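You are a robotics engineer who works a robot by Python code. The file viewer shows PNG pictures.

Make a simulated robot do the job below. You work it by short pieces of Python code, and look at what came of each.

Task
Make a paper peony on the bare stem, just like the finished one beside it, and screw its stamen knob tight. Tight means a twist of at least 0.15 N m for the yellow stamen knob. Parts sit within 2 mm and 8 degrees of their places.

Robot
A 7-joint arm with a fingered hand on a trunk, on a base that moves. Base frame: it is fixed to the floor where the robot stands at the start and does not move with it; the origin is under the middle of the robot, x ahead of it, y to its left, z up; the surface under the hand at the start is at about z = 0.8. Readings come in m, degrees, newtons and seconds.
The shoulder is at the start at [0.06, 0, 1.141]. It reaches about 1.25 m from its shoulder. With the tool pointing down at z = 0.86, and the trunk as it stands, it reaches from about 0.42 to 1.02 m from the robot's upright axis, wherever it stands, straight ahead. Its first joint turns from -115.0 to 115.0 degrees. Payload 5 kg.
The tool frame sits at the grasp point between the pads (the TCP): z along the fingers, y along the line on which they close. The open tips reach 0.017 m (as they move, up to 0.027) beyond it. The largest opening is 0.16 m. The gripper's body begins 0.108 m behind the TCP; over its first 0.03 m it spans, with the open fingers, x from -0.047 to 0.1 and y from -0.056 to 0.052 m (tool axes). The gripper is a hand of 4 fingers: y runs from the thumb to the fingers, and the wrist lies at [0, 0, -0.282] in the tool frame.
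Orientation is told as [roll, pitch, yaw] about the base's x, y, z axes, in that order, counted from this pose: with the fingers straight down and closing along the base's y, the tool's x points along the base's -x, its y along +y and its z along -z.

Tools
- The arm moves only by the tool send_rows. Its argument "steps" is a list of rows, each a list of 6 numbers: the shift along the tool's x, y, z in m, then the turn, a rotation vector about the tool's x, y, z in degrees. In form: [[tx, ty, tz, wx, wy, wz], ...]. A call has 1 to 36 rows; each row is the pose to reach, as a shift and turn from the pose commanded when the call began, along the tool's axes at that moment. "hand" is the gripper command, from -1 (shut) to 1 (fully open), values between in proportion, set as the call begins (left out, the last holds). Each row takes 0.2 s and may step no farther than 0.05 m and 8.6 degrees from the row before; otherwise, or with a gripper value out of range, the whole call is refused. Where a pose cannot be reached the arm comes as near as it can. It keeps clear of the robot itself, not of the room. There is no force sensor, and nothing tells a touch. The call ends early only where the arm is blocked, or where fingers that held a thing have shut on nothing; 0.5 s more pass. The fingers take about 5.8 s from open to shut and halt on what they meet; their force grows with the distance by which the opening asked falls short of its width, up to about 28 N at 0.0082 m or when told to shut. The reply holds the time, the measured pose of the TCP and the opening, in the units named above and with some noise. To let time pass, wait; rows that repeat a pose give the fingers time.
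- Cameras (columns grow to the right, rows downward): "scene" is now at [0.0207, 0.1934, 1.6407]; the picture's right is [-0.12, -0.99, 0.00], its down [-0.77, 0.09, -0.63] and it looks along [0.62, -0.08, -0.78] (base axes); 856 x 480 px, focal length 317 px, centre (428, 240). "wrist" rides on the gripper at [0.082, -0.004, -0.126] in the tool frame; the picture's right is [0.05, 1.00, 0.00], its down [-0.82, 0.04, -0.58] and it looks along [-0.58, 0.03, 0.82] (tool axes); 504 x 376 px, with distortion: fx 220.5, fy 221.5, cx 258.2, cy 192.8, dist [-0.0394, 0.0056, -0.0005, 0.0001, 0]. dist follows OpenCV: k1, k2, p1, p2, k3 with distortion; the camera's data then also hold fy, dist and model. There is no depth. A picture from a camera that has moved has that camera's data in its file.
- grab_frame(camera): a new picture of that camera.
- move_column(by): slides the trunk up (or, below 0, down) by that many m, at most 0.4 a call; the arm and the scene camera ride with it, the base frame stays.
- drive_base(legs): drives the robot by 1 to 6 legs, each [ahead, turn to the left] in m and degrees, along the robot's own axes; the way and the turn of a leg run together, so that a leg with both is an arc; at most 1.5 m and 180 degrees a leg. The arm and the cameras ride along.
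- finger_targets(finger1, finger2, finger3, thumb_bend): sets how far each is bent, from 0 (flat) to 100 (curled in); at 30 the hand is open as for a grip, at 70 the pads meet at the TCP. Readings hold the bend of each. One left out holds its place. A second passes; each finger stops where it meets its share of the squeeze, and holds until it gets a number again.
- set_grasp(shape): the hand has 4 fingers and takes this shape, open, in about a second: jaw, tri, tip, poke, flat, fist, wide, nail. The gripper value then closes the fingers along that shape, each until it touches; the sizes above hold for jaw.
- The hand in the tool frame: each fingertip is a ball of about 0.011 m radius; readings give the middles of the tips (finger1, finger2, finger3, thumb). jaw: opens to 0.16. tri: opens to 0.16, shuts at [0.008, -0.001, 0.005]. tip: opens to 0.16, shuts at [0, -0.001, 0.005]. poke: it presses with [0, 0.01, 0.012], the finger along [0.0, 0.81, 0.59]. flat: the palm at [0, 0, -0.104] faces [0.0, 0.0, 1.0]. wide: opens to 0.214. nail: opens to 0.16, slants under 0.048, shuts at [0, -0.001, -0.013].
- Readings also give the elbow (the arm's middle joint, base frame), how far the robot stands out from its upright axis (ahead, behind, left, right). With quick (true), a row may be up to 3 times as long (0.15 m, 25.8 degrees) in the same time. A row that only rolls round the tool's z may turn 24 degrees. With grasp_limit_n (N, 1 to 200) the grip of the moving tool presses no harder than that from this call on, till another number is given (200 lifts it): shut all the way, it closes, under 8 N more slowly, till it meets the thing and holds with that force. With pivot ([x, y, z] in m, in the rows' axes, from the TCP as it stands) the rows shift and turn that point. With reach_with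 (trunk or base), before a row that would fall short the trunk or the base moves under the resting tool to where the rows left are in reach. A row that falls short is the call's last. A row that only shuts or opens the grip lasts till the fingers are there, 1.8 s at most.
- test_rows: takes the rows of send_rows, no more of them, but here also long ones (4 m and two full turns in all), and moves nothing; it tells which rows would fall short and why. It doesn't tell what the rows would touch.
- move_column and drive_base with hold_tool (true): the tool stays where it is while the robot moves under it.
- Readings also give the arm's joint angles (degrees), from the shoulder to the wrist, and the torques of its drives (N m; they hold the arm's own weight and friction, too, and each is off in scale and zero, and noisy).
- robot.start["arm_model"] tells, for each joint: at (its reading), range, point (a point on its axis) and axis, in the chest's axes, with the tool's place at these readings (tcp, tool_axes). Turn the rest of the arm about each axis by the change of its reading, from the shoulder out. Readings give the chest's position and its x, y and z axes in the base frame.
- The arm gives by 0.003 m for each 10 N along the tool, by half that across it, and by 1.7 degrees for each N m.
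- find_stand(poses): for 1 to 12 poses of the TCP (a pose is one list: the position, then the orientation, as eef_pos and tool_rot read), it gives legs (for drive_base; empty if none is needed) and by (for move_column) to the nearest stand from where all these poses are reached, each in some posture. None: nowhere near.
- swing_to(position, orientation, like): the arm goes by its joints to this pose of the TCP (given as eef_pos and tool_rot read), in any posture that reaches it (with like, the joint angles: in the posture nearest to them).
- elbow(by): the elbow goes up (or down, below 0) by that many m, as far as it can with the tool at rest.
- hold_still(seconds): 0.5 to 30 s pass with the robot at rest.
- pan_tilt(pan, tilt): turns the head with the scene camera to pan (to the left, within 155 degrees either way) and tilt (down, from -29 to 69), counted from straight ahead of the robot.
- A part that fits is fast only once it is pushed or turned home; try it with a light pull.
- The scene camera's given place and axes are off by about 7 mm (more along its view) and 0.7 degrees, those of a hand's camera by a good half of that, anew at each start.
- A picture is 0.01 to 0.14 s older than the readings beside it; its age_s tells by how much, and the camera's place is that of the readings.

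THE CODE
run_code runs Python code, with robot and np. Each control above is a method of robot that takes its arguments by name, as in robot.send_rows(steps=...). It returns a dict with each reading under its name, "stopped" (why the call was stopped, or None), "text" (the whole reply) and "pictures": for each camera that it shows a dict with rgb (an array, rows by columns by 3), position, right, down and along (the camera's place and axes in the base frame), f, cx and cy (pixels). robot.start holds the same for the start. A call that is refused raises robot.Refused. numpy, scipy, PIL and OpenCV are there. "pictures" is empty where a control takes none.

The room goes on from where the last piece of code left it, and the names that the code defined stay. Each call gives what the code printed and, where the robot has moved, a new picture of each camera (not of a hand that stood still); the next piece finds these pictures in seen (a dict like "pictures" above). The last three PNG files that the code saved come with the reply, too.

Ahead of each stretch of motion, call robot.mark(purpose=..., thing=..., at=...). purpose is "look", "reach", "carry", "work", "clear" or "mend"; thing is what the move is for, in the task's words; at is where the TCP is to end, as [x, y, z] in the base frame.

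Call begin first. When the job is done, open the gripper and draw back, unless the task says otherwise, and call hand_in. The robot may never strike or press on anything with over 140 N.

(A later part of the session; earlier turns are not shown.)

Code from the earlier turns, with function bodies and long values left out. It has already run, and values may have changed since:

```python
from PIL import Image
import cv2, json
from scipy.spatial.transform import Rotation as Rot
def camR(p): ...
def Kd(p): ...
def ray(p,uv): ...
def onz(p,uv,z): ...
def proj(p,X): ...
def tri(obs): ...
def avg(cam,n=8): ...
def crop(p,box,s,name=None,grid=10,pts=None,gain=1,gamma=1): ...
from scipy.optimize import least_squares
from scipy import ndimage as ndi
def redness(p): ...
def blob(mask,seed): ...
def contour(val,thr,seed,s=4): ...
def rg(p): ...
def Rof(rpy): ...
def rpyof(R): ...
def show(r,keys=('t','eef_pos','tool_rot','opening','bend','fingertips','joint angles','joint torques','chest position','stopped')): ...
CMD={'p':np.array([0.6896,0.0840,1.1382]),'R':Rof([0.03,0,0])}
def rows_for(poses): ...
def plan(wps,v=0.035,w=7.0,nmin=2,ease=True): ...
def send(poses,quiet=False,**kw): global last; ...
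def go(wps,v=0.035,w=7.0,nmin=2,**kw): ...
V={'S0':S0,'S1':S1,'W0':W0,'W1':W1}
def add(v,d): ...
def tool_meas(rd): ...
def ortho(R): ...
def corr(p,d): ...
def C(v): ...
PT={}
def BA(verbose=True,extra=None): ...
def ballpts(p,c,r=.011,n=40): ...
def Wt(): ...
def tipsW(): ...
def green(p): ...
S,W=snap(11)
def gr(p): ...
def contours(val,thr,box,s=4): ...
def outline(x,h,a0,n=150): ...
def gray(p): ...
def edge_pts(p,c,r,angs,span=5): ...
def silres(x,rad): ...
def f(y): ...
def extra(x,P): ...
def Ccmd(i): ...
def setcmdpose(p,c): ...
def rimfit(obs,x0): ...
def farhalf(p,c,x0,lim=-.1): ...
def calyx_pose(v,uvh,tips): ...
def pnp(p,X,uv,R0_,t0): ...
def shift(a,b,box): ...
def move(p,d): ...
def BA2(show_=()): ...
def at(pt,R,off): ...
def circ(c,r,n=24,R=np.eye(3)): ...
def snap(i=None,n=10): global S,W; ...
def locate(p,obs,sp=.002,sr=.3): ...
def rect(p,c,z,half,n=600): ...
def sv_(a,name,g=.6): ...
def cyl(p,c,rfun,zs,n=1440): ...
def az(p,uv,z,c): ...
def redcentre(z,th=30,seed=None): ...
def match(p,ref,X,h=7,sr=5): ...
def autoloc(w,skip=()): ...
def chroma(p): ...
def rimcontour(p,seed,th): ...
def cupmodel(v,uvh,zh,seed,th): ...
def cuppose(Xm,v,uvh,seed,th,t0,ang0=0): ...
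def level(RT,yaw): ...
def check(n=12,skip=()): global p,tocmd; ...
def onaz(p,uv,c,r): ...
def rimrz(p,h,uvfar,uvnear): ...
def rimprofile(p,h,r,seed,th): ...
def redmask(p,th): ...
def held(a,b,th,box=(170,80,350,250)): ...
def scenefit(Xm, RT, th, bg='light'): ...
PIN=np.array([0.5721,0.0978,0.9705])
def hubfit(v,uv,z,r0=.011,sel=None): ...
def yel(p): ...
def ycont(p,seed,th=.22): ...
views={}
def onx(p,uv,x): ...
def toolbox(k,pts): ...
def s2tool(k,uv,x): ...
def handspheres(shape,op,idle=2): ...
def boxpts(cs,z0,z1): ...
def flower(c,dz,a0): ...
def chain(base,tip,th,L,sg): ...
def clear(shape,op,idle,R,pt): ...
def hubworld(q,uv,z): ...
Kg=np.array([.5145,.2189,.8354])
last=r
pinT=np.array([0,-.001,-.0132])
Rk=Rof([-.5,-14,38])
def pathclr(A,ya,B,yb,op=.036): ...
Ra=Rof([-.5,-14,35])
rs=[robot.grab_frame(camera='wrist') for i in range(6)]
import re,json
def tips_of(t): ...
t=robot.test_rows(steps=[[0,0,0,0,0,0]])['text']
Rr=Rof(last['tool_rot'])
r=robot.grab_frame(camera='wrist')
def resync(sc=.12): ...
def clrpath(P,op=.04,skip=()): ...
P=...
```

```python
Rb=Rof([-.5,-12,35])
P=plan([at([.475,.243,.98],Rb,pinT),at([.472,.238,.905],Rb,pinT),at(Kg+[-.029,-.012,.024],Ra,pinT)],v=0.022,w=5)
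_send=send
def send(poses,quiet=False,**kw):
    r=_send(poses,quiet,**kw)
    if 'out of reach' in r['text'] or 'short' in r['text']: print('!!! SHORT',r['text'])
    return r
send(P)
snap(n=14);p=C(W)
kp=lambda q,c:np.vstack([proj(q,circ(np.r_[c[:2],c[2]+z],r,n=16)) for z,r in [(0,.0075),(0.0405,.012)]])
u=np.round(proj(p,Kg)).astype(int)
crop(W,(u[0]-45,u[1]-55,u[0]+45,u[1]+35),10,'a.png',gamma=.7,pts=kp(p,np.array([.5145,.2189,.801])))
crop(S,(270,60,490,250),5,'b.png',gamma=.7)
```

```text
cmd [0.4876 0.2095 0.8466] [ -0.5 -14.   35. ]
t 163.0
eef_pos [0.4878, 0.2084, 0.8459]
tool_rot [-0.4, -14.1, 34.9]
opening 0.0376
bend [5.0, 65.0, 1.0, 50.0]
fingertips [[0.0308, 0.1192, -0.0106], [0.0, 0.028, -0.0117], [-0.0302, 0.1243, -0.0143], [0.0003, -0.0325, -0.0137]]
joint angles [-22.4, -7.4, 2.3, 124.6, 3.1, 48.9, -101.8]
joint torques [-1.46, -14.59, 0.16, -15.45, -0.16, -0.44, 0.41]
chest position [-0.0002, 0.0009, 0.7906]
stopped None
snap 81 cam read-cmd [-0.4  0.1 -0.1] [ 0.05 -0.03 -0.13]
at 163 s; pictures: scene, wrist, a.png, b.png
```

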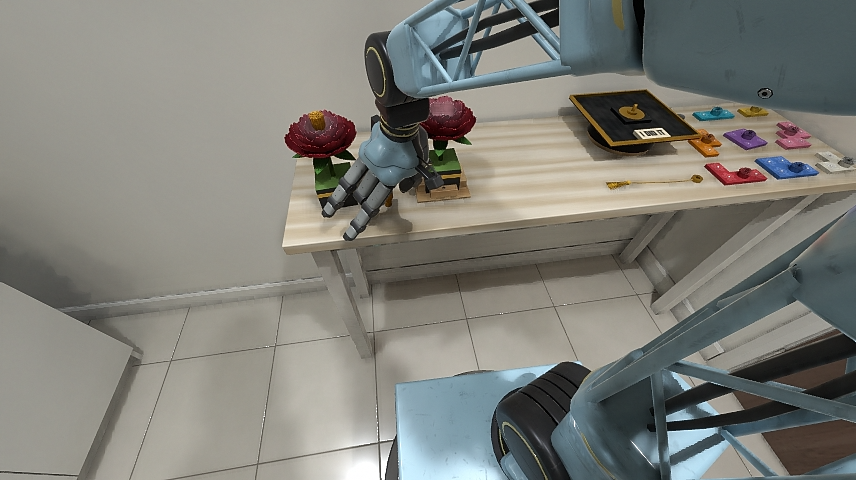

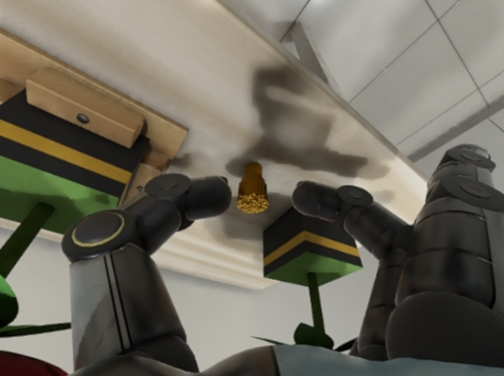

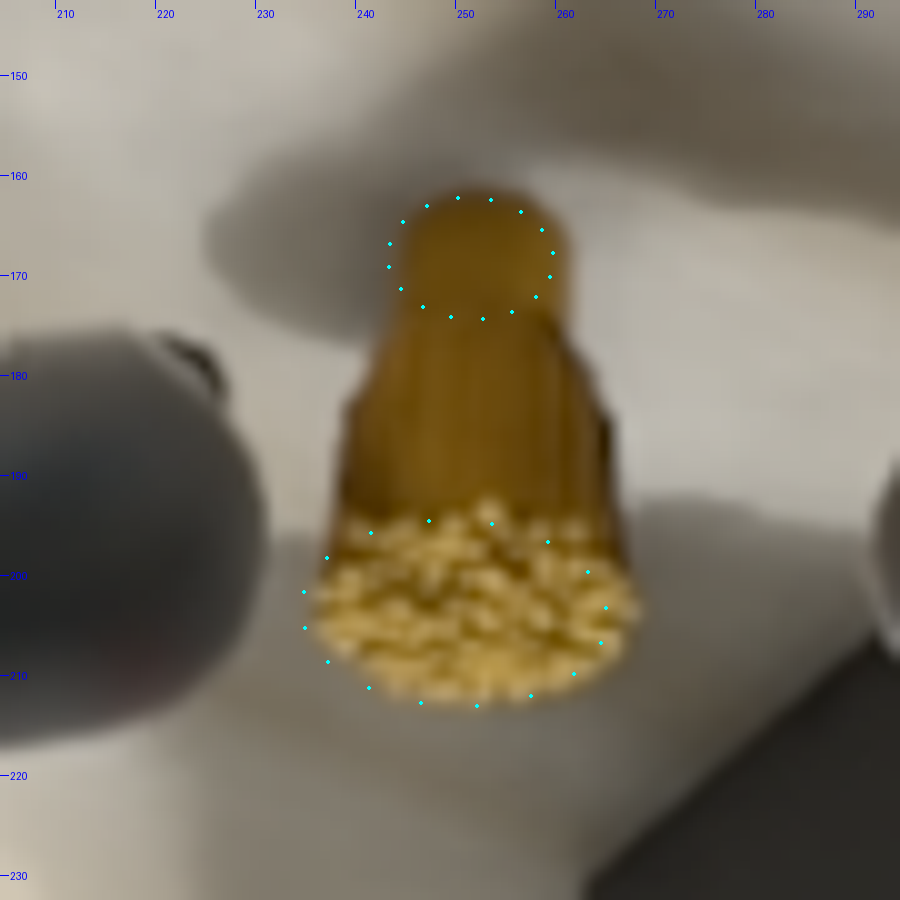

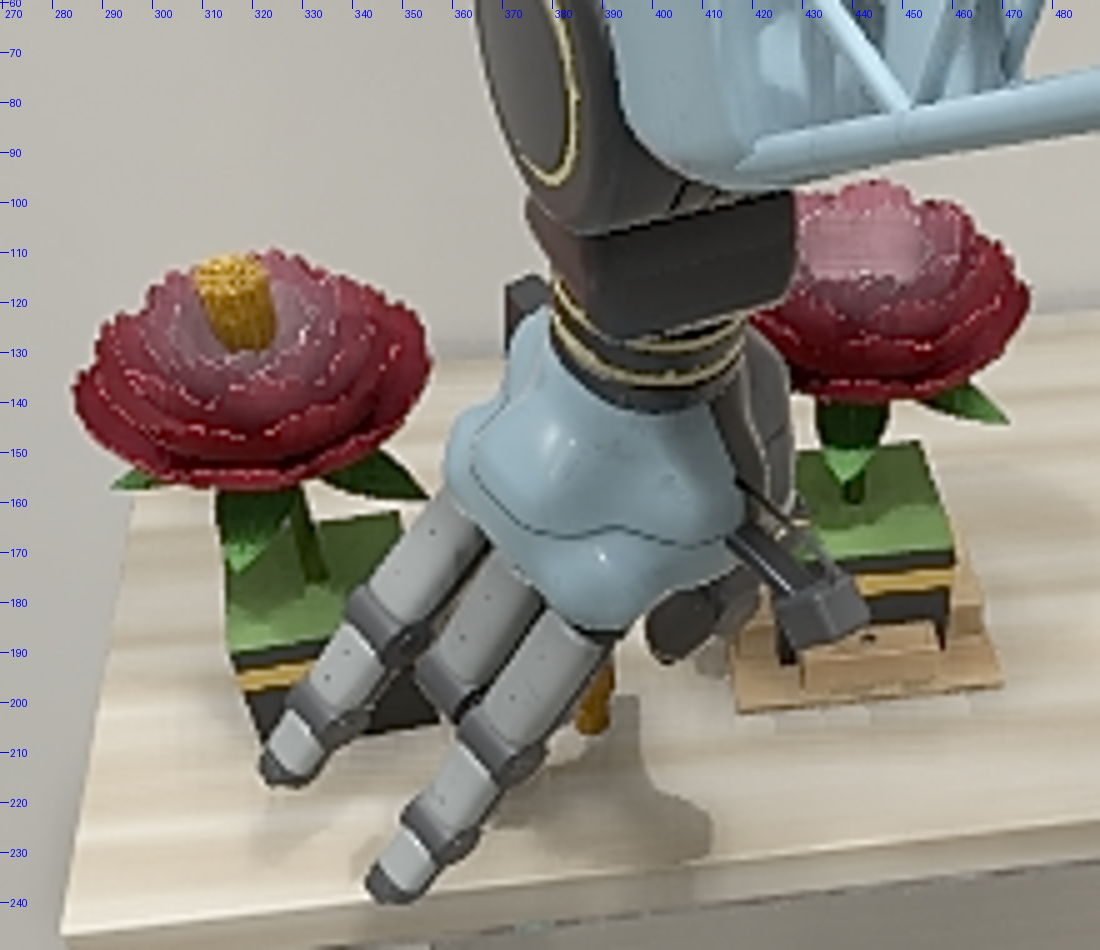

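```python
def kcont(q,seed,th=.3,darkbg=22):
    c=contour(yel(q),th,seed)[::3];c=ndi.gaussian_filter1d(c,3,axis=0,mode='wrap')
    t=np.roll(c,-2,0)-np.roll(c,2,0);n=np.c_[t[:,1],-t[:,0]];n/=np.linalg.norm(n,axis=1,keepdims=True)+1e-9
    if ((c-c.mean(0))*n).sum()<0:n=-n
    s=np.arange(-3,3.01,.1);u=c[:,None]+s[None,:,None]*n[:,None];A=np.asarray(q['rgb'],float)
    G=np.stack([ndi.map_coordinates(A[...,k],[u[...,1],u[...,0]],order=3) for k in range(3)],-1)
    a,b=G[:,3:10].mean(1),G[:,-10:-3].mean(1);e=b-a;f=((G-a[:,None])*e[:,None]).sum(2)/(e*e).sum(1)[:,None]
    k=np.abs(f-.5+0*s[None]).__add__(.02*np.abs(s)[None]).argmin(1);ok=np.linalg.norm(e,axis=1)>20
    return (c+s[k][:,None]*n)[ok],b[ok]
def prof(k):
    zz=np.array([0,k[1],k[3],k[5]-.002,k[5],k[5]+.0012]);rr=np.array([k[0],k[0],k[2],k[4],k[6],k[7]])
    z=np.unique(np.r_[zz,np.linspace(0,zz[-1],20)]);return z,np.interp(z,zz,rr)
def kres(q,c,base,R,k):
    v=ray(q,c)@R;o=R.T@(np.array(q['position'])-base);z,r=prof(k)
    X=o[None,None,:2]+v[:,None,:2]*((z[None]-o[2])/v[:,2:3])[...,None]
    return (np.linalg.norm(X,axis=2)-r[None]).min(1)
KV={k:(views[k],kcont(views[k],proj(views[k],Kg))[0]) for k in ['W29','W42','W49','W64','W72','W79','S68']}
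q81=C('W81');c81,_=kcont(q81,proj(q81,Kg))
k0=np.array([.008,.014,.0112,.021,.0118,.039,.0125,.0105])
def res(x):
    k=x[:8];b=np.r_[x[8:10],.7995]
    return np.r_[np.concatenate([kres(q,c,b+np.r_[x[13+2*i:15+2*i],0],np.eye(3),k) for i,(q,c) in enumerate(KV.values())])/.0006,kres(q81,c81,b+x[10:13],np.eye(3),k)/.00025,(x[10:13]-[0,0,.0005])/.0003,x[13:]/.00015]
s=least_squares(res,np.r_[k0,.5145,.2189,np.zeros(3+2*len(KV))],x_scale=.001,loss='soft_l1');KP=s.x[:8];print(KP*1e3,s.x[8:10],s.x[10:]*1e3)
kb=np.r_[s.x[8:10],.7995];kb_cmd=kb+s.x[10:13]
def kdraw(q,base,R=np.eye(3)):
    z,r=np.array([0,KP[1],KP[3],KP[5]]),np.array([KP[0],KP[0],KP[2],KP[6]]);return np.vstack([proj(q,circ(base+R@[0,0,a],b,n=20,R=R)) for a,b in zip(z,r)])
a=crop(W,(222,150,282,220),12,None,gamma=.7,pts=c81);b=crop(W,(222,150,282,220),12,None,gamma=.7,pts=kdraw(q81,kb_cmd))
Image.fromarray(np.hstack([a,b])).save('a.png')
```

```text
[ 7.585  10.2187 11.7533 23.863  11.9098 40.0548 11.0297 10.9906] [0.5149 0.2191] [-2.4179  0.0117  2.0556  0.1941 -0.0542 -0.0068 -0.0516  0.0445 -0.007  -0.0461 -0.0308  0.1423  0.3165  0.0097  0.1879 -1.1919 -0.1946]
at 163 s; pictures: a.png
```

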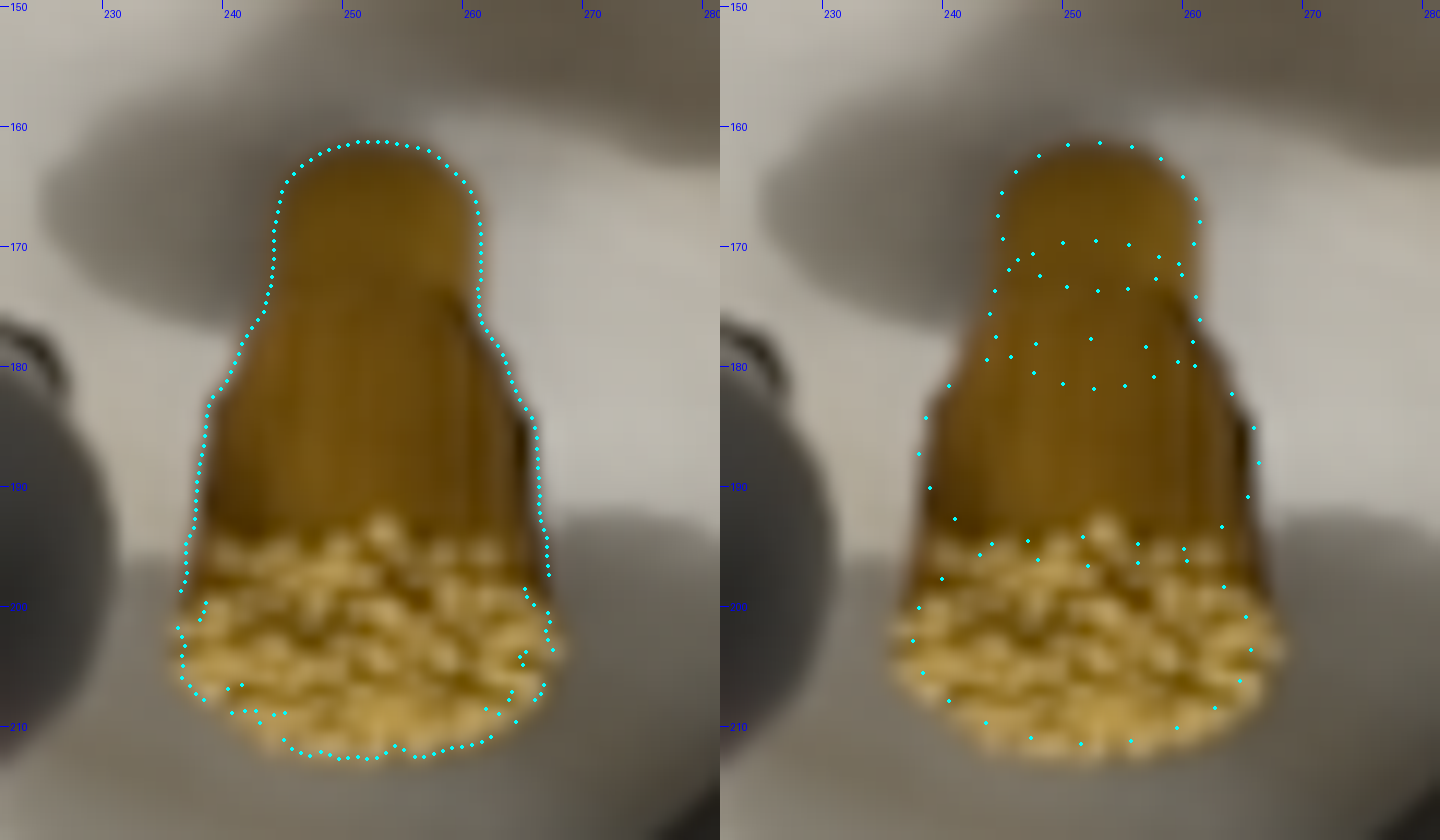

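```python
ks=['brdFL','scrL','potFL','potNL','mbNR','mtNR','mtFR','mbFR']
ims=[]
for k in ks:
    u=proj(q81,PT[k]);ui=np.round(u).astype(int);print(k,u)
    ims.append(np.array(crop(W,(ui[0]-14,ui[1]-14,ui[0]+14,ui[1]+14),13,None,grid=5,gamma=.55,pts=[u,proj(q81,PT[k]+s.x[10:13])])))
Image.fromarray(np.vstack([np.hstack(ims[:4]),np.hstack(ims[4:])])).save('a.png')
try: autoloc(W,('mtNR',))
except Exception as e: print(e)
```

```text
brdFL [145.4409 207.5558]
scrL [138.7361 187.7616]
potFL [100.858  242.1478]
potNL [118.4247 194.6259]
mbNR [297.2906 199.4236]
mtNR [303.84   250.1742]
mtFR [260.2208 276.5332]
mbFR [261.2849 230.5649]
autoloc ['mbFR', 'mbFR'] [ 0.23 -0.11 -0.81] [ 0.   -0.03 -0.02] rms px 0.42
at 163 s; pictures: a.png
```

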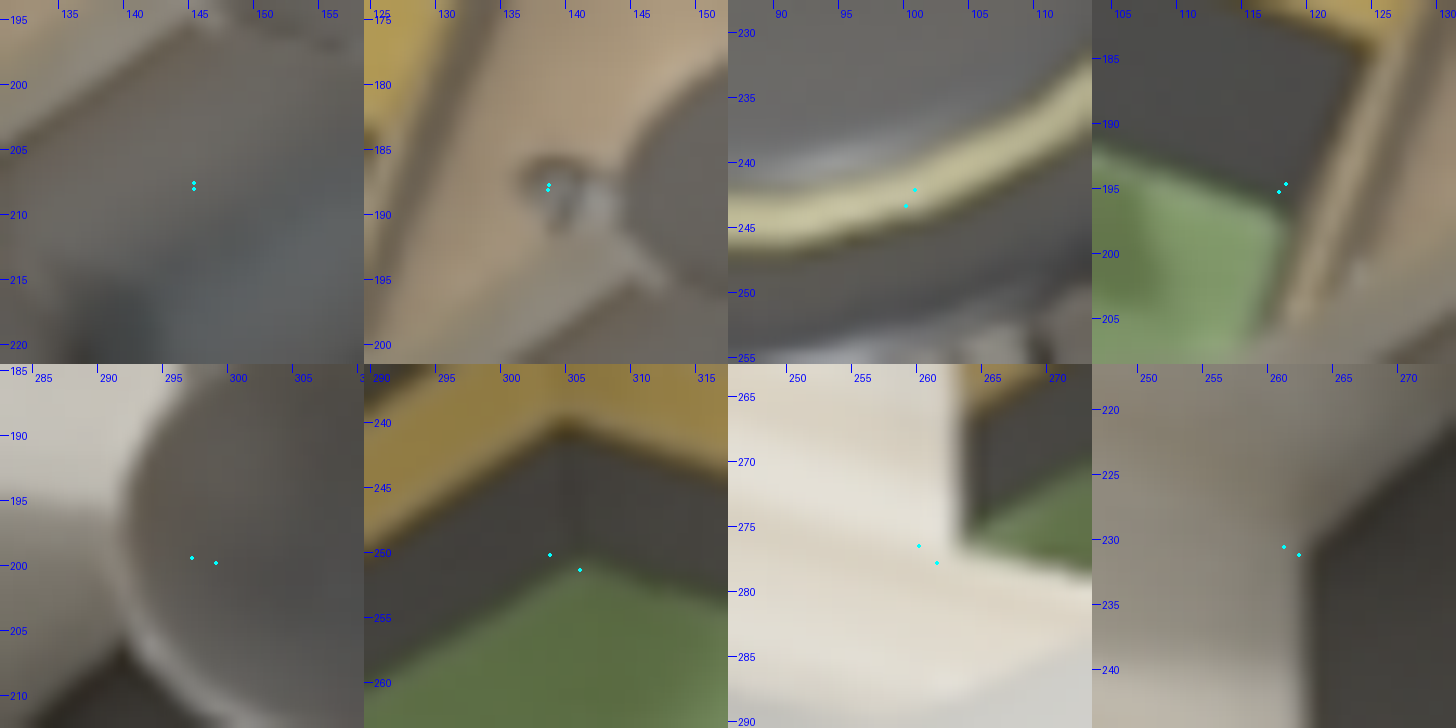

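```python
pinT=np.array([0,-.0015,-.0127])
Kc=np.array([.5133,.2197,.8367])
P=plan([at(Kc,Rk,pinT)],v=0.012);t=robot.test_rows(steps=rows_for(P))['text'];print(clrpath(P,.038),t)
if 'every row' in t:
    send(P);snap(n=14);p=C(W)
    crop(W,(205,135,315,230),10,'a.png',gamma=.7,pts=np.vstack([kdraw(p,np.r_[Kc[:2],.8007]),proj(p,np.array(tipsW())),proj(p,Kc)[None]]))
    crop(S,(270,60,490,250),5,'b.png',gamma=.7)
```

```text
[10.8635 12.8349  9.5318 36.5996  4.038  24.8702] every row is in reach
fingertips at the last pose, as now bent (base frame): [[0.416, 0.298, 0.826], [0.494, 0.244, 0.836], [0.458, 0.337, 0.845], [0.532, 0.195, 0.838]]
cmd [0.5149 0.2227 0.8244] [ -0.5 -14.   38. ]
t 164.4
eef_pos [0.5141, 0.2232, 0.8251]
tool_rot [-0.5, -13.9, 37.8]
opening 0.0376
bend [5.0, 65.0, 1.0, 50.0]
fingertips [[0.0308, 0.1192, -0.0106], [0.0, 0.028, -0.0117], [-0.0302, 0.1243, -0.0143], [0.0003, -0.0325, -0.0137]]
joint angles [-22.5, -2.8, 1.9, 122.9, 3.9, 46.4, -105.6]
joint torques [-1.86, -16.89, -0.38, -15.61, -0.04, -0.5, 0.4]
chest position [-0.0003, 0.0009, 0.7906]
stopped None
snap 82 cam read-cmd [-1.4 -0.8  2.4] [-0.14  0.25 -0.13]
at 164 s; pictures: scene, wrist, a.png, b.png
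```

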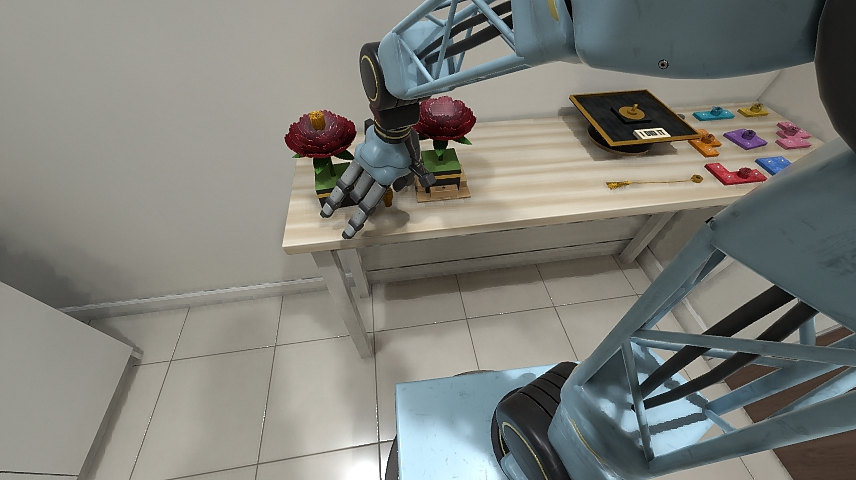

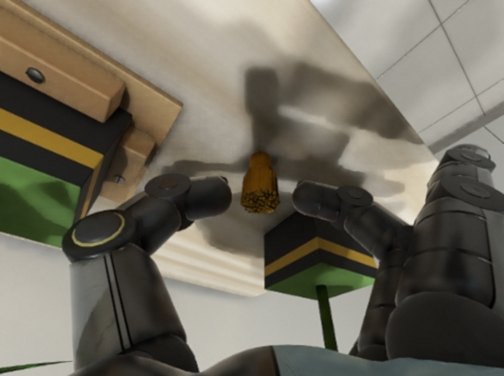

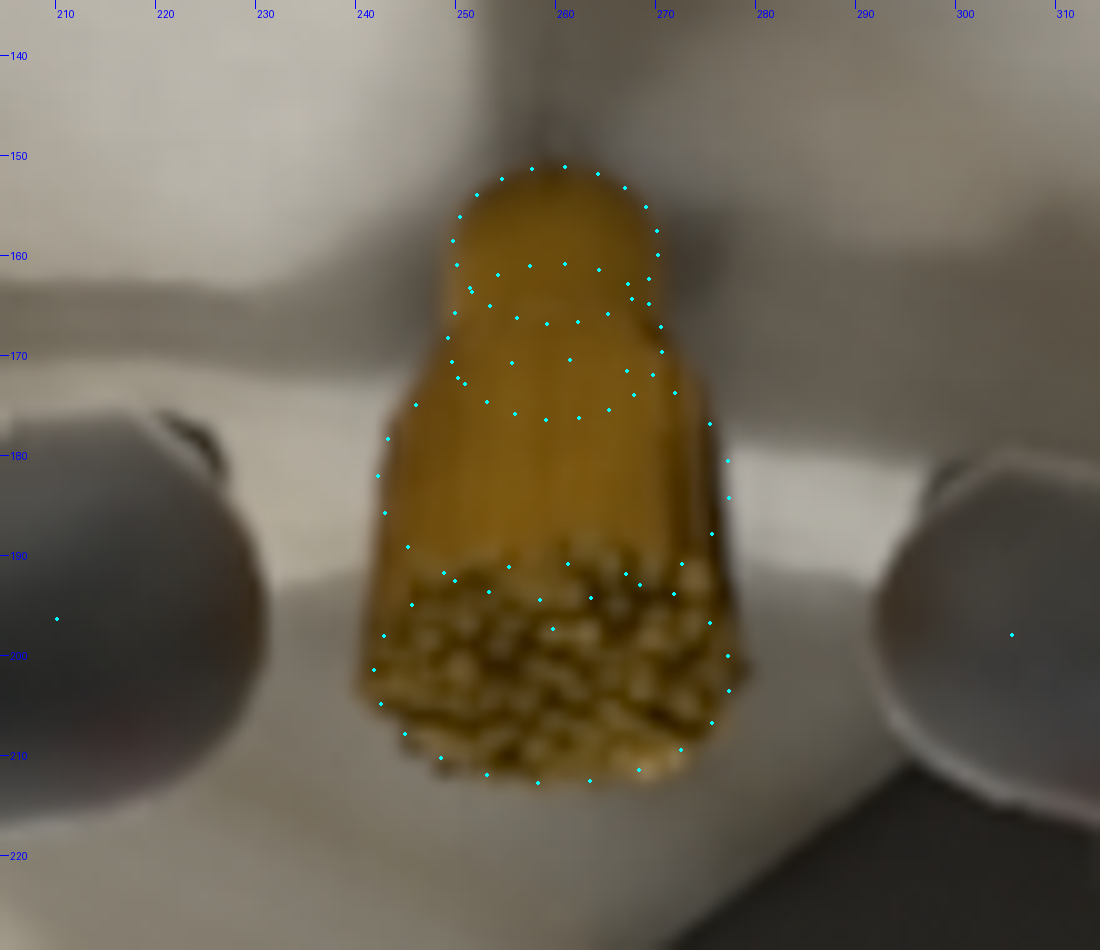

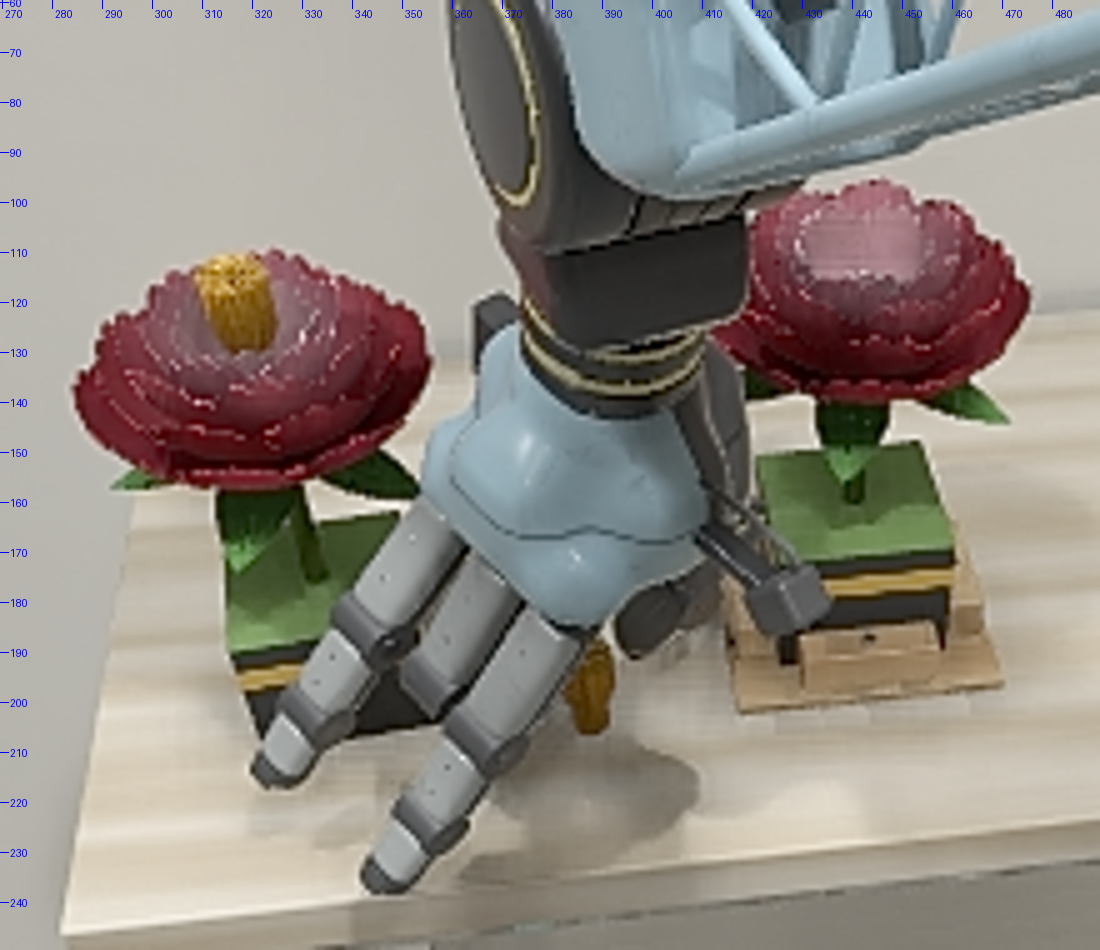

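```python
ks=['scrN','brdNL','scrL','potNL','mtNR','mtFR','mbFR']
rows=[]
for v in ['W81','W82']:
    q=C(v);ims=[]
    for k in ks:
        u=proj(q,PT[k]);ui=np.round(u).astype(int);print(v,k,u)
        ims.append(np.array(crop(V[v],(ui[0]-11,ui[1]-11,ui[0]+11,ui[1]+11),10,None,grid=5,gamma=.55,pts=[u])))
    rows.append(np.hstack(ims))
for v in ['W29','W79']:
    q=views[v];ims=[]
    for k in ks:
        u=proj(q,PT[k]);ui=np.round(u).astype(int)
        ims.append(np.array(crop(V[v],(ui[0]-11,ui[1]-11,ui[0]+11,ui[1]+11),10,None,grid=5,gamma=.55,pts=[u])))
    rows.append(np.hstack(ims))
Image.fromarray(np.vstack(rows)).save('a.png')
```

```text
W81 scrN [ 81.5633 117.4273]
W81 brdNL [187.1324 130.3323]
W81 scrL [138.7361 187.7616]
W81 potNL [118.4247 194.6259]
W81 mtNR [303.84   250.1742]
W81 mtFR [260.2208 276.5332]
W81 mbFR [261.2849 230.5649]
W82 scrN [29.8646 73.2223]
W82 brdNL [179.9034 105.1921]
W82 scrL [114.7176 178.1165]
W82 potNL [ 78.3235 184.1543]
W82 mtNR [318.5159 261.5989]
W82 mtFR [260.8633 288.9462]
W82 mbFR [261.9611 234.359 ]
at 164 s; pictures: a.png
```

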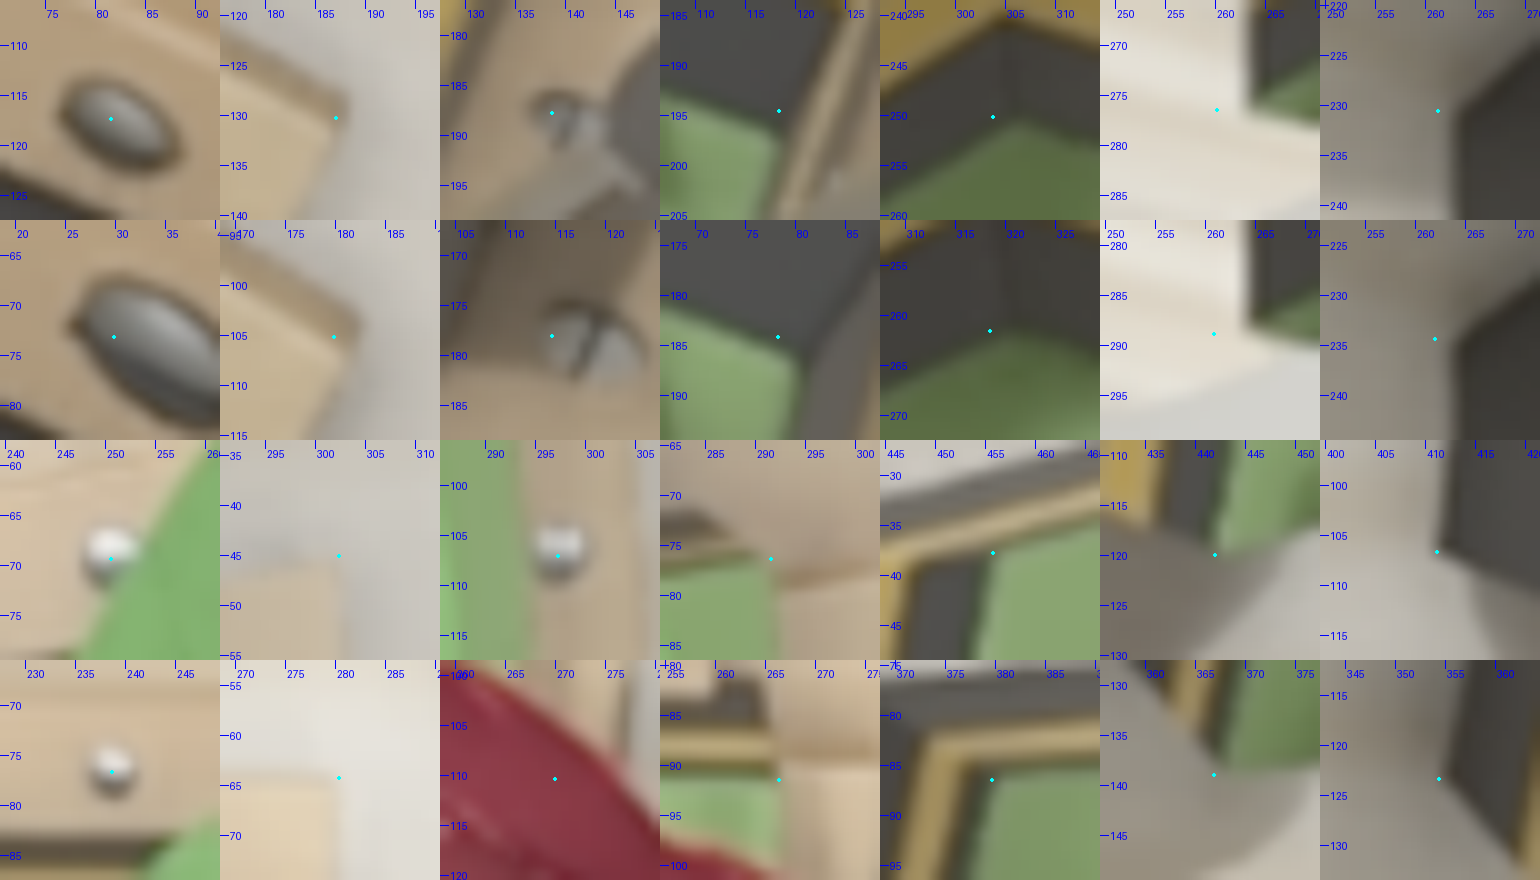

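```python
O={'W81':[(82.6,118.0),(187.3,131.3),(140.9,188.9),(118.8,197.0),(306.0,250.1),(263.0,276.8),(262.7,231.2)],
'W82':[(35.2,74.3),(181.7,106.8),(118.9,178.6),(80.6,186.7),(320.3,261.3),(263.9,288.7),(263.5,235)],
'W29':[(249.6,69.2),(302.3,45.3),(297.3,106.8),(291.7,76.9),(455.8,37.8),(441.9,119.9),(411.2,106.7)],
'W79':[(238.7,76.6),(280.3,64.3),None,(266.5,91.6),(378.9,86.2),(367.6,138.6),(354.9,123)]}
Q={'W81':C('W81'),'W82':C('W82'),'W29':views['W29'],'W79':views['W79']};c82,_=kcont(Q['W82'],(260,180))
X0=np.array([PT[k] for k in ks])
def res(x):
    X=X0+x[24:45].reshape(7,3);r=[x[24:45]/.001,x[45:48]/.0004]
    for i,v in enumerate(O):
        d=x[6*i:6*i+6];q=move(Q[v],d);r+=[(proj(q,X[j])-u)/.35 for j,u in enumerate(O[v]) if u]
        r+=[d[:3]/(.002 if i<2 else .0003),d[3:]/np.radians(.25 if i<2 else .05)]
        if i<2: r.append(kres(q,(c81,c82)[i],kb+x[45:48],np.eye(3),KP)/.001)
    return np.concatenate(r)
sb=least_squares(res,np.zeros(48),x_scale=.001,loss='soft_l1');x=sb.x
for i,v in enumerate(O): print(v,x[6*i:6*i+3]*1e3,np.degrees(x[6*i+3:6*i+6]))
print(x[24:48].reshape(-1,3)*1e3)
q=move(Q['W82'],x[6:12]);Rd=Rot.from_rotvec(x[9:12]).as_matrix()
kb82=Q['W82']['position']+Rd.T@(kb+x[45:48]-q['position']);print('knob base in cmd frame',kb82, 'pinch error',(kb82+[0,0,.036]-Kc)*1e3)
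PT2={k:X0[j]+x[24:45].reshape(7,3)[j] for j,k in enumerate(ks)}
```

```text
W81 [ 1.0181 -0.5595 -1.0663] [ 0.0956  0.0534 -0.2625]
W82 [ 0.5447 -0.7283  0.9899] [-0.1053  0.2362 -0.299 ]
W29 [ 0.0152  0.113  -0.0836] [ 0.01   -0.0097  0.0228]
W79 [ 0.1036 -0.0184  0.0602] [ 0.0006 -0.0192 -0.0206]
[[-0.0205 -0.0955 -0.4895]
 [ 0.2426 -0.2069  0.6527]
 [-0.1875  0.5929 -0.2958]
 [ 0.2387 -0.121   1.1701]
 [-0.0342 -0.2022 -0.0154]
 [-0.098   0.9499 -0.5939]
 [-0.1459 -0.0619  0.4304]
 [-0.3336 -0.215  -0.0316]]
knob base in cmd frame [0.5141 0.2203 0.799 ] pinch error [ 0.8448  0.5669 -1.7494]
at 164 s; pictures: none, as the robot has not moved
```

```python
g=CMD['p']+[.0008,.0006,-.0014]+Rk@[0,-.0005,0]
send([(g,Rk)]*4,hand=.018/.08-1,grasp_limit_n=7)
snap(n=14);p=C(W);Wa=W
a=crop(V['W82'],(222,140,298,225),10,None,gamma=.7);b=crop(W,(222,140,298,225),10,None,gamma=.7,pts=np.vstack([kdraw(p,kb82),proj(p,np.array(tipsW()))]))
Image.fromarray(np.hstack([a,b])).save('a.png')
```

```text
cmd [0.516  0.2229 0.823 ] [ -0.5 -14.   38. ]
t 165.7
eef_pos [0.5154, 0.2238, 0.8239]
tool_rot [-0.5, -13.9, 37.8]
opening 0.022
bend [9.0, 71.0, 6.0, 54.0]
fingertips [[0.0303, 0.1142, -0.0063], [0.0003, 0.0191, -0.013], [-0.0303, 0.1197, -0.0095], [-0.0005, -0.0244, -0.0137]]
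joint angles [-22.5, -2.6, 2.0, 122.9, 3.9, 46.2, -105.5]
joint torques [-1.41, -17.5, -0.01, -15.83, -0.1, -0.39, 0.38]
chest position [-0.0002, 0.0009, 0.7906]
stopped None
snap 83 cam read-cmd [-0.8  0.9  0.5] [ 0.03  0.14 -0.14]
at 166 s; pictures: scene, wrist, a.png
```

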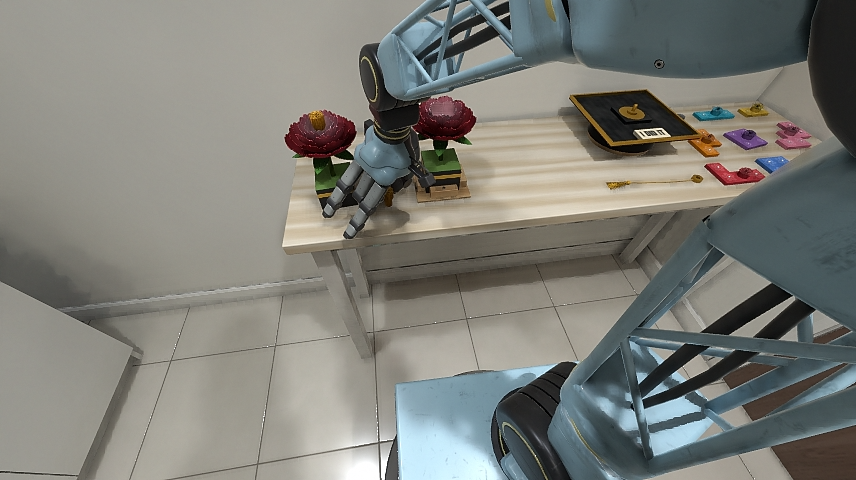

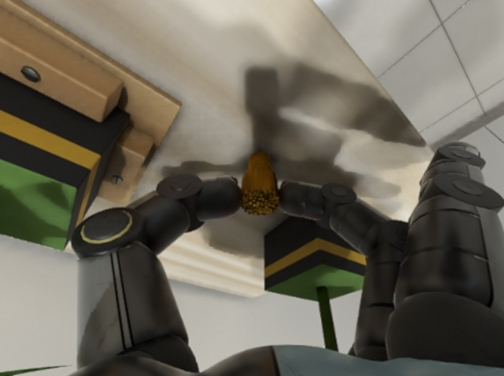

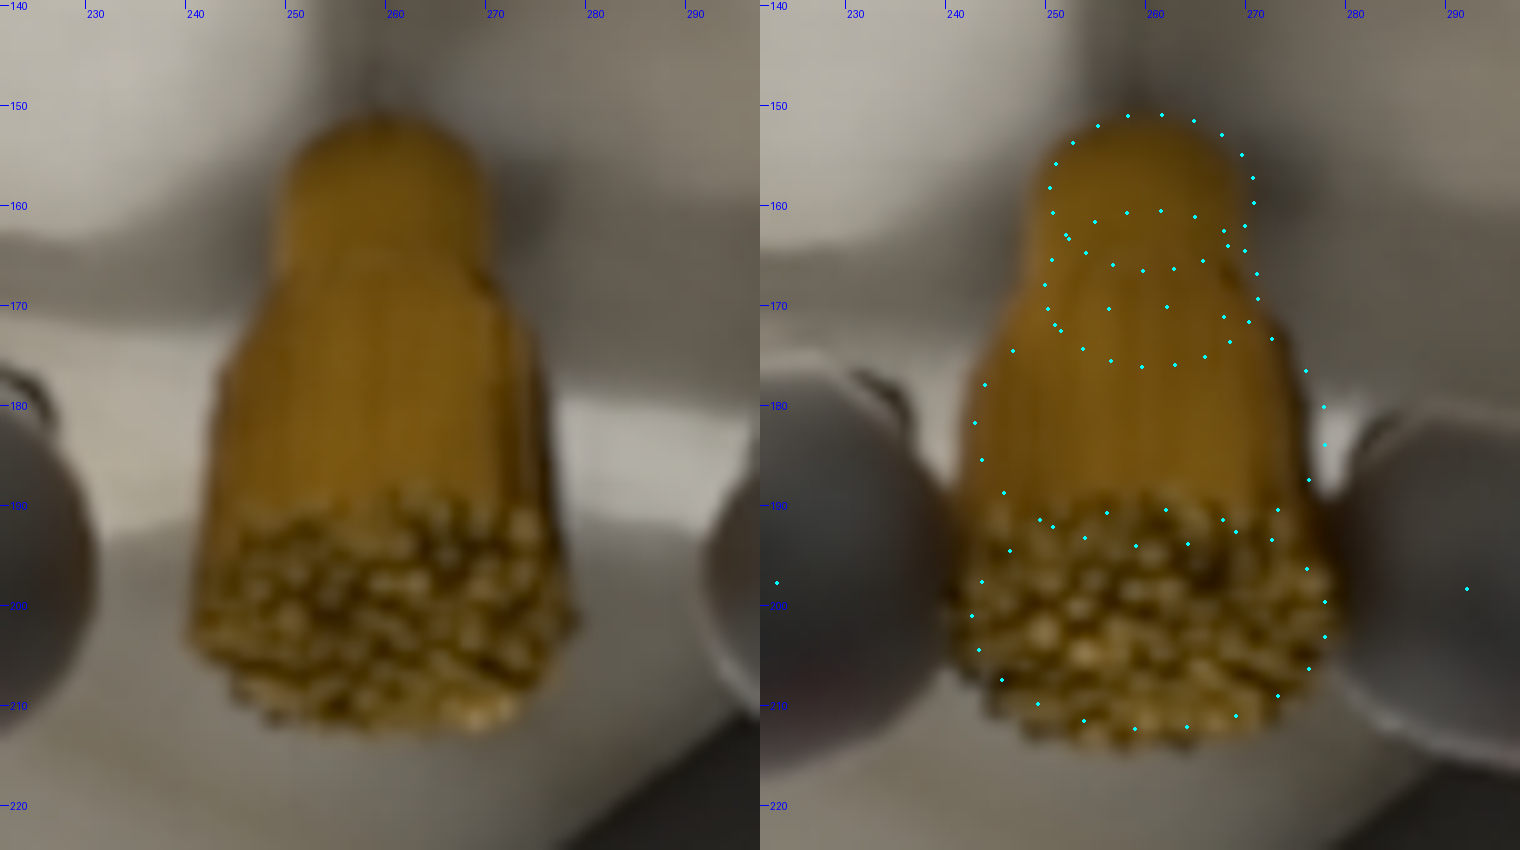

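```python
robot.mark(purpose='carry',thing='yellow stamen knob',at=[0.575,0.099,0.99])
P=plan([at(Kg+[-.003,0,.008],Rk,pinT),at(Kg+[-.026,0.002,.03],Ra,pinT)],v=0.012);t=robot.test_rows(steps=rows_for(P))['text'];print(clrpath(P,.024,('knob',)),t)
if 'every row' in t:
    send(P);snap(n=14);p=C(W)
    a=crop(Wa,(222,140,298,225),10,None,gamma=.7);b=crop(W,(222,140,298,225),10,None,gamma=.7)
    Image.fromarray(np.hstack([a,b])).save('a.png')
```

```text
[10.7659 12.0695 12.6374 37.3277 28.6316] every row is in reach
fingertips at the last pose, as now bent (base frame): [[0.4, 0.3, 0.851], [0.476, 0.238, 0.866], [0.444, 0.337, 0.869], [0.501, 0.201, 0.867]]
cmd [0.4902 0.2238 0.8531] [ -0.5 -14.   35. ]
t 167.2
eef_pos [0.4898, 0.224, 0.8535]
tool_rot [-0.5, -14.1, 35.0]
opening 0.02
bend [19.0, 71.0, 23.0, 54.0]
fingertips [[0.0304, 0.1014, 0.0023], [0.0005, 0.0185, -0.012], [-0.0293, 0.0988, 0.0028], [-0.0005, -0.0244, -0.0137]]
joint angles [-23.0, -6.8, 3.4, 123.1, 2.6, 49.8, -100.1]
joint torques [-1.28, -14.92, -0.44, -15.76, -0.06, -0.36, 0.32]
chest position [-0.0001, 0.0009, 0.7906]
stopped None
snap 84 cam read-cmd [-1.5  0.5 -0.2] [ 0.08 -0.13  0.29]
at 167 s; pictures: scene, wrist, a.png
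```

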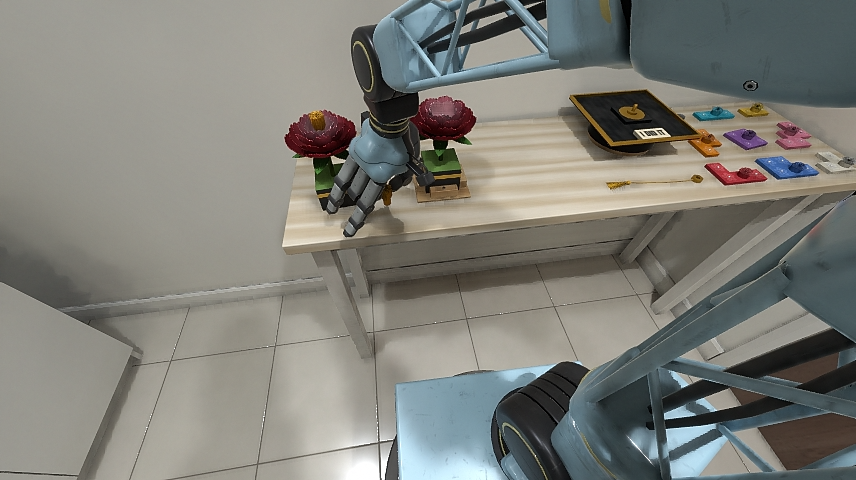

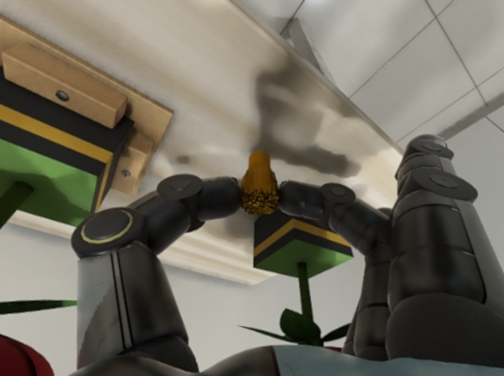

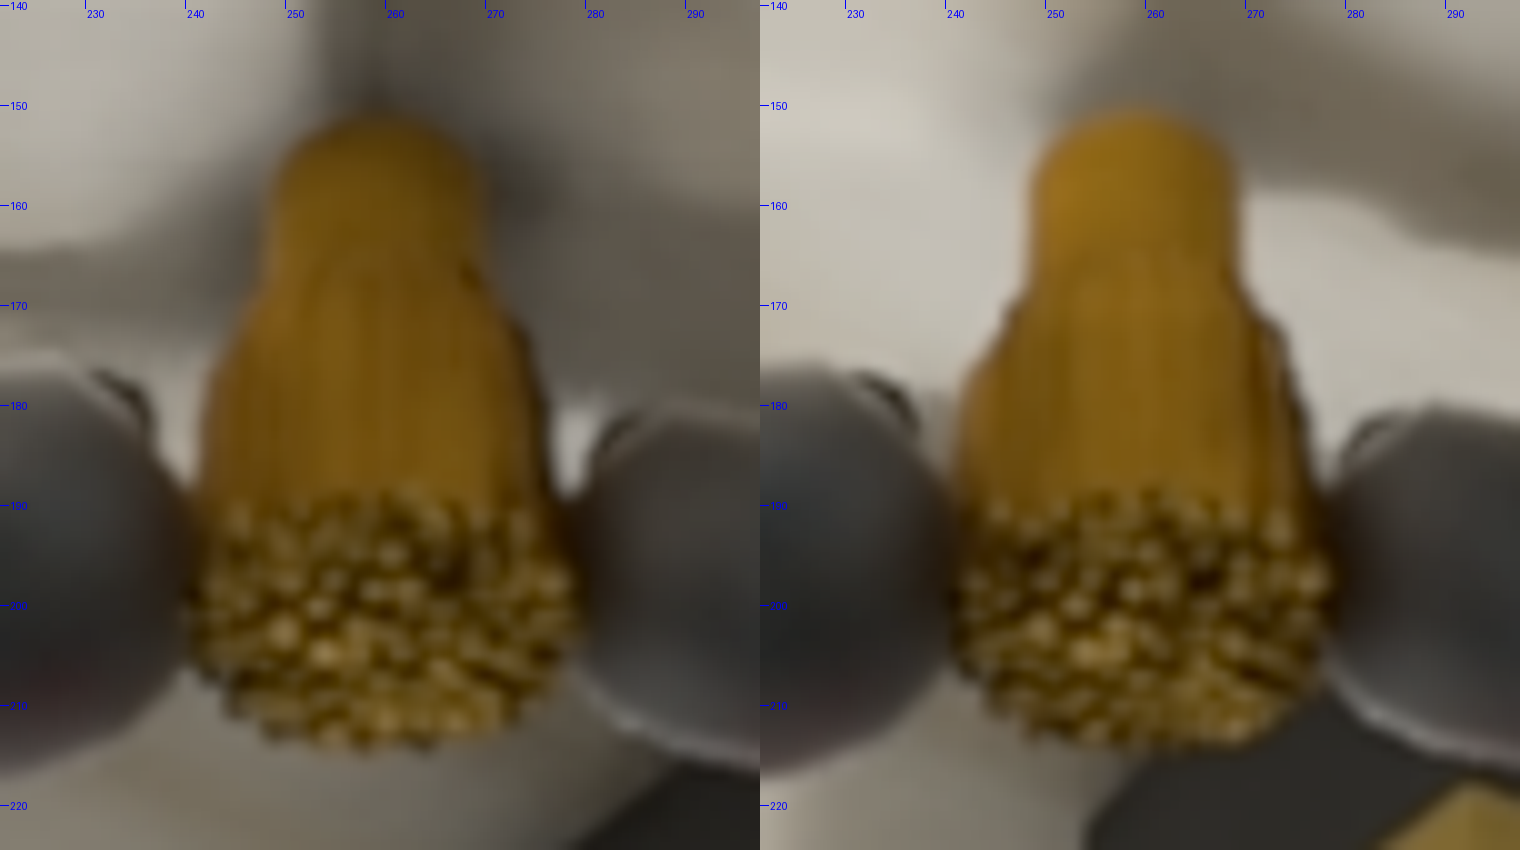

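```python
def track(a,b,uvs):
    g=lambda v:cv2.cvtColor(np.clip(np.asarray(v['rgb']),0,255).astype(np.uint8),cv2.COLOR_RGB2GRAY)
    return cv2.calcOpticalFlowPyrLK(g(a),g(b),np.float32(uvs).reshape(-1,1,2),None,winSize=(13,13),maxLevel=2)[0].reshape(-1,2)
u83=track(V['W82'],V['W83'],O['W82']);X=np.array([PT2[k] for k in ks]);q82=move(Q['W82'],sb.x[6:12]);bias=proj(q82,X)-O['W82']
s3=least_squares(lambda d:np.r_[(proj(move(C('W83'),d),X)-u83-bias).ravel()/.2,d[:3]/.002,(d[3:]-sb.x[9:12])/np.radians(.15)],np.zeros(6),x_scale=.001,loss='soft_l1').x
print('pose 83',s3[:3]*1e3,np.degrees(s3[3:]));q83=move(C('W83'),s3);wt=Wt()
Rwt=camR(wt)@camR(q83).T   # world -> tool
b0=wt['position']+Rwt@(kb+sb.x[45:48]-q83['position']);print('base from table contact',b0)
def knobpose(v,b0,R0,sig=(.001,.001,.0004),sa=1.0):
    c,bg=kcont(V[v],(259,178));c=c[(c[:,1]<186)|(c[:,1]>208)]
    def res(x): return np.r_[kres(wt,c,b0+R0@x[:3],R0@Rot.from_rotvec(np.r_[x[3:],0]).as_matrix(),KP)/np.where(c[:,1]>200,.002,.0006),x[:3]/sig,x[3:]/np.radians(sa)]
    x=least_squares(res,np.zeros(5),x_scale=[.001]*3+[.02]*2,loss='soft_l1').x;print(v,'shift',x[:3]*1e3,'tilt',np.degrees(x[3:]))
    return b0+R0@x[:3],R0@Rot.from_rotvec(np.r_[x[3:],0]).as_matrix()
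R0=Rwt@Rot.from_euler('z',38,degrees=True).as_matrix()
R82=camR(wt)@camR(q82).T;knobpose('W82',wt['position']+R82@(kb+sb.x[45:48]-q82['position']),R82@Rot.from_euler('z',38,degrees=True).as_matrix())
knobpose('W83',b0,R0);baseT,RKT=knobpose('W84',b0,R0);print(baseT,'axis point at pinch',baseT+RKT[:,2]*.036)
def Rknob(yaw): return Rot.from_euler('z',yaw,degrees=True).as_matrix()@ortho(RKT).T
print(rpyof(Rknob(5)))
P=plan([at([.473,.239,.905],Rb,pinT),at([.477,.241,.99],Rb,pinT),at([.505,.205,1.05],Rof([0,-13,25]),pinT),at(PIN+[-.008,.012,.04],Rknob(7),baseT),at(PIN+[0,0,.021],Rknob(5),baseT)],v=0.028,w=5)
t=robot.test_rows(steps=rows_for(P))['text'];cl=np.min([[v for k,v in clear('nail',.024,23,R,pp+R@pinT).items() if k!='knob'] for pp,R in P],0)*1e3;print(cl,t)
if 'every row' in t and cl.min()>10:
    send(P);snap(n=16);p,tocmd=autoloc(W,('mtNR','c5','knobtop'))
    d=tocmd(PIN)-(CMD['p']+CMD['R']@baseT);print('pin-base',d*1e3)
    a=crop(W,(225,115,295,220),10,None,gamma=.7);b=crop(W,(225,115,295,220),10,None,gamma=.7,pts=np.vstack([kdraw(wt,baseT,RKT),proj(p,circ(PIN,.0023,n=10))]))
    Image.fromarray(np.hstack([a,b])).save('a.png')
    a=crop(S,(415,65,470,125),14,None,gamma=.7);b=crop(S,(415,65,470,125),14,None,gamma=.7,pts=kdraw(C(S),PIN-d))
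    Image.fromarray(np.hstack([a,b])).save('b.png')
```

```text
pose 83 [ 0.5803 -0.4007  0.7487] [-0.0103  0.2954 -0.2766]
base from table contact [ 0.009  -0.0013  0.0223]
W82 shift [ 0.3205  0.0523 -0.1521] tilt [ 0.1013 -0.7873]
W83 shift [-0.0996 -0.7013  0.6941] tilt [-0.5766 -1.0454]
W84 shift [-0.1253 -0.7276  0.402 ] tilt [-0.2891 -0.1774]
[ 0.009  -0.002   0.0219] axis point at pinch [ 0.0006 -0.002  -0.0131]
[  0.2096 -27.3413   4.9665]
[21.4642 23.7767 46.3703 52.2463 51.2397] every row is in reach
fingertips at the last pose, as now bent (base frame): [[0.538, 0.199, 1.006], [0.571, 0.119, 1.027], [0.597, 0.201, 1.019], [0.574, 0.075, 1.029]]
cmd [0.5755 0.1001 1.0149] [  0.2096 -27.3413   4.9665]
t 170.6
eef_pos [0.5738, 0.0997, 1.0145]
tool_rot [0.0, -13.6, 4.6]
opening 0.02
bend [19.0, 71.0, 23.0, 54.0]
fingertips [[0.0304, 0.1014, 0.0023], [0.0005, 0.0185, -0.012], [-0.0293, 0.0988, 0.0028], [-0.0005, -0.0244, -0.0137]]
joint angles [-14.5, -5.5, -2.5, 101.3, -2.1, 70.7, -82.1]
joint torques [-1.74, -16.87, -0.21, -17.35, -0.13, -0.43, 0.38]
chest position [-0.0002, 0.0009, 0.7906]
stopped None
snap 85 cam read-cmd [-0.4 -1.3  1.5] [ 0.   -0.03  0.04]
autoloc ['mbNR', 'mbFR', 'brdNL', 'mbNR', 'mbFR', 'brdNL', 'mbNR', 'brdNL', 'mbNR', 'mbFR'] [-1.49 -1.37  0.37] [ 0.05  0.06 -0.16] rms px 0.27
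pin-base [  1.5892   1.5568 -21.2816]
at 171 s; pictures: scene, wrist, a.png, b.png
```

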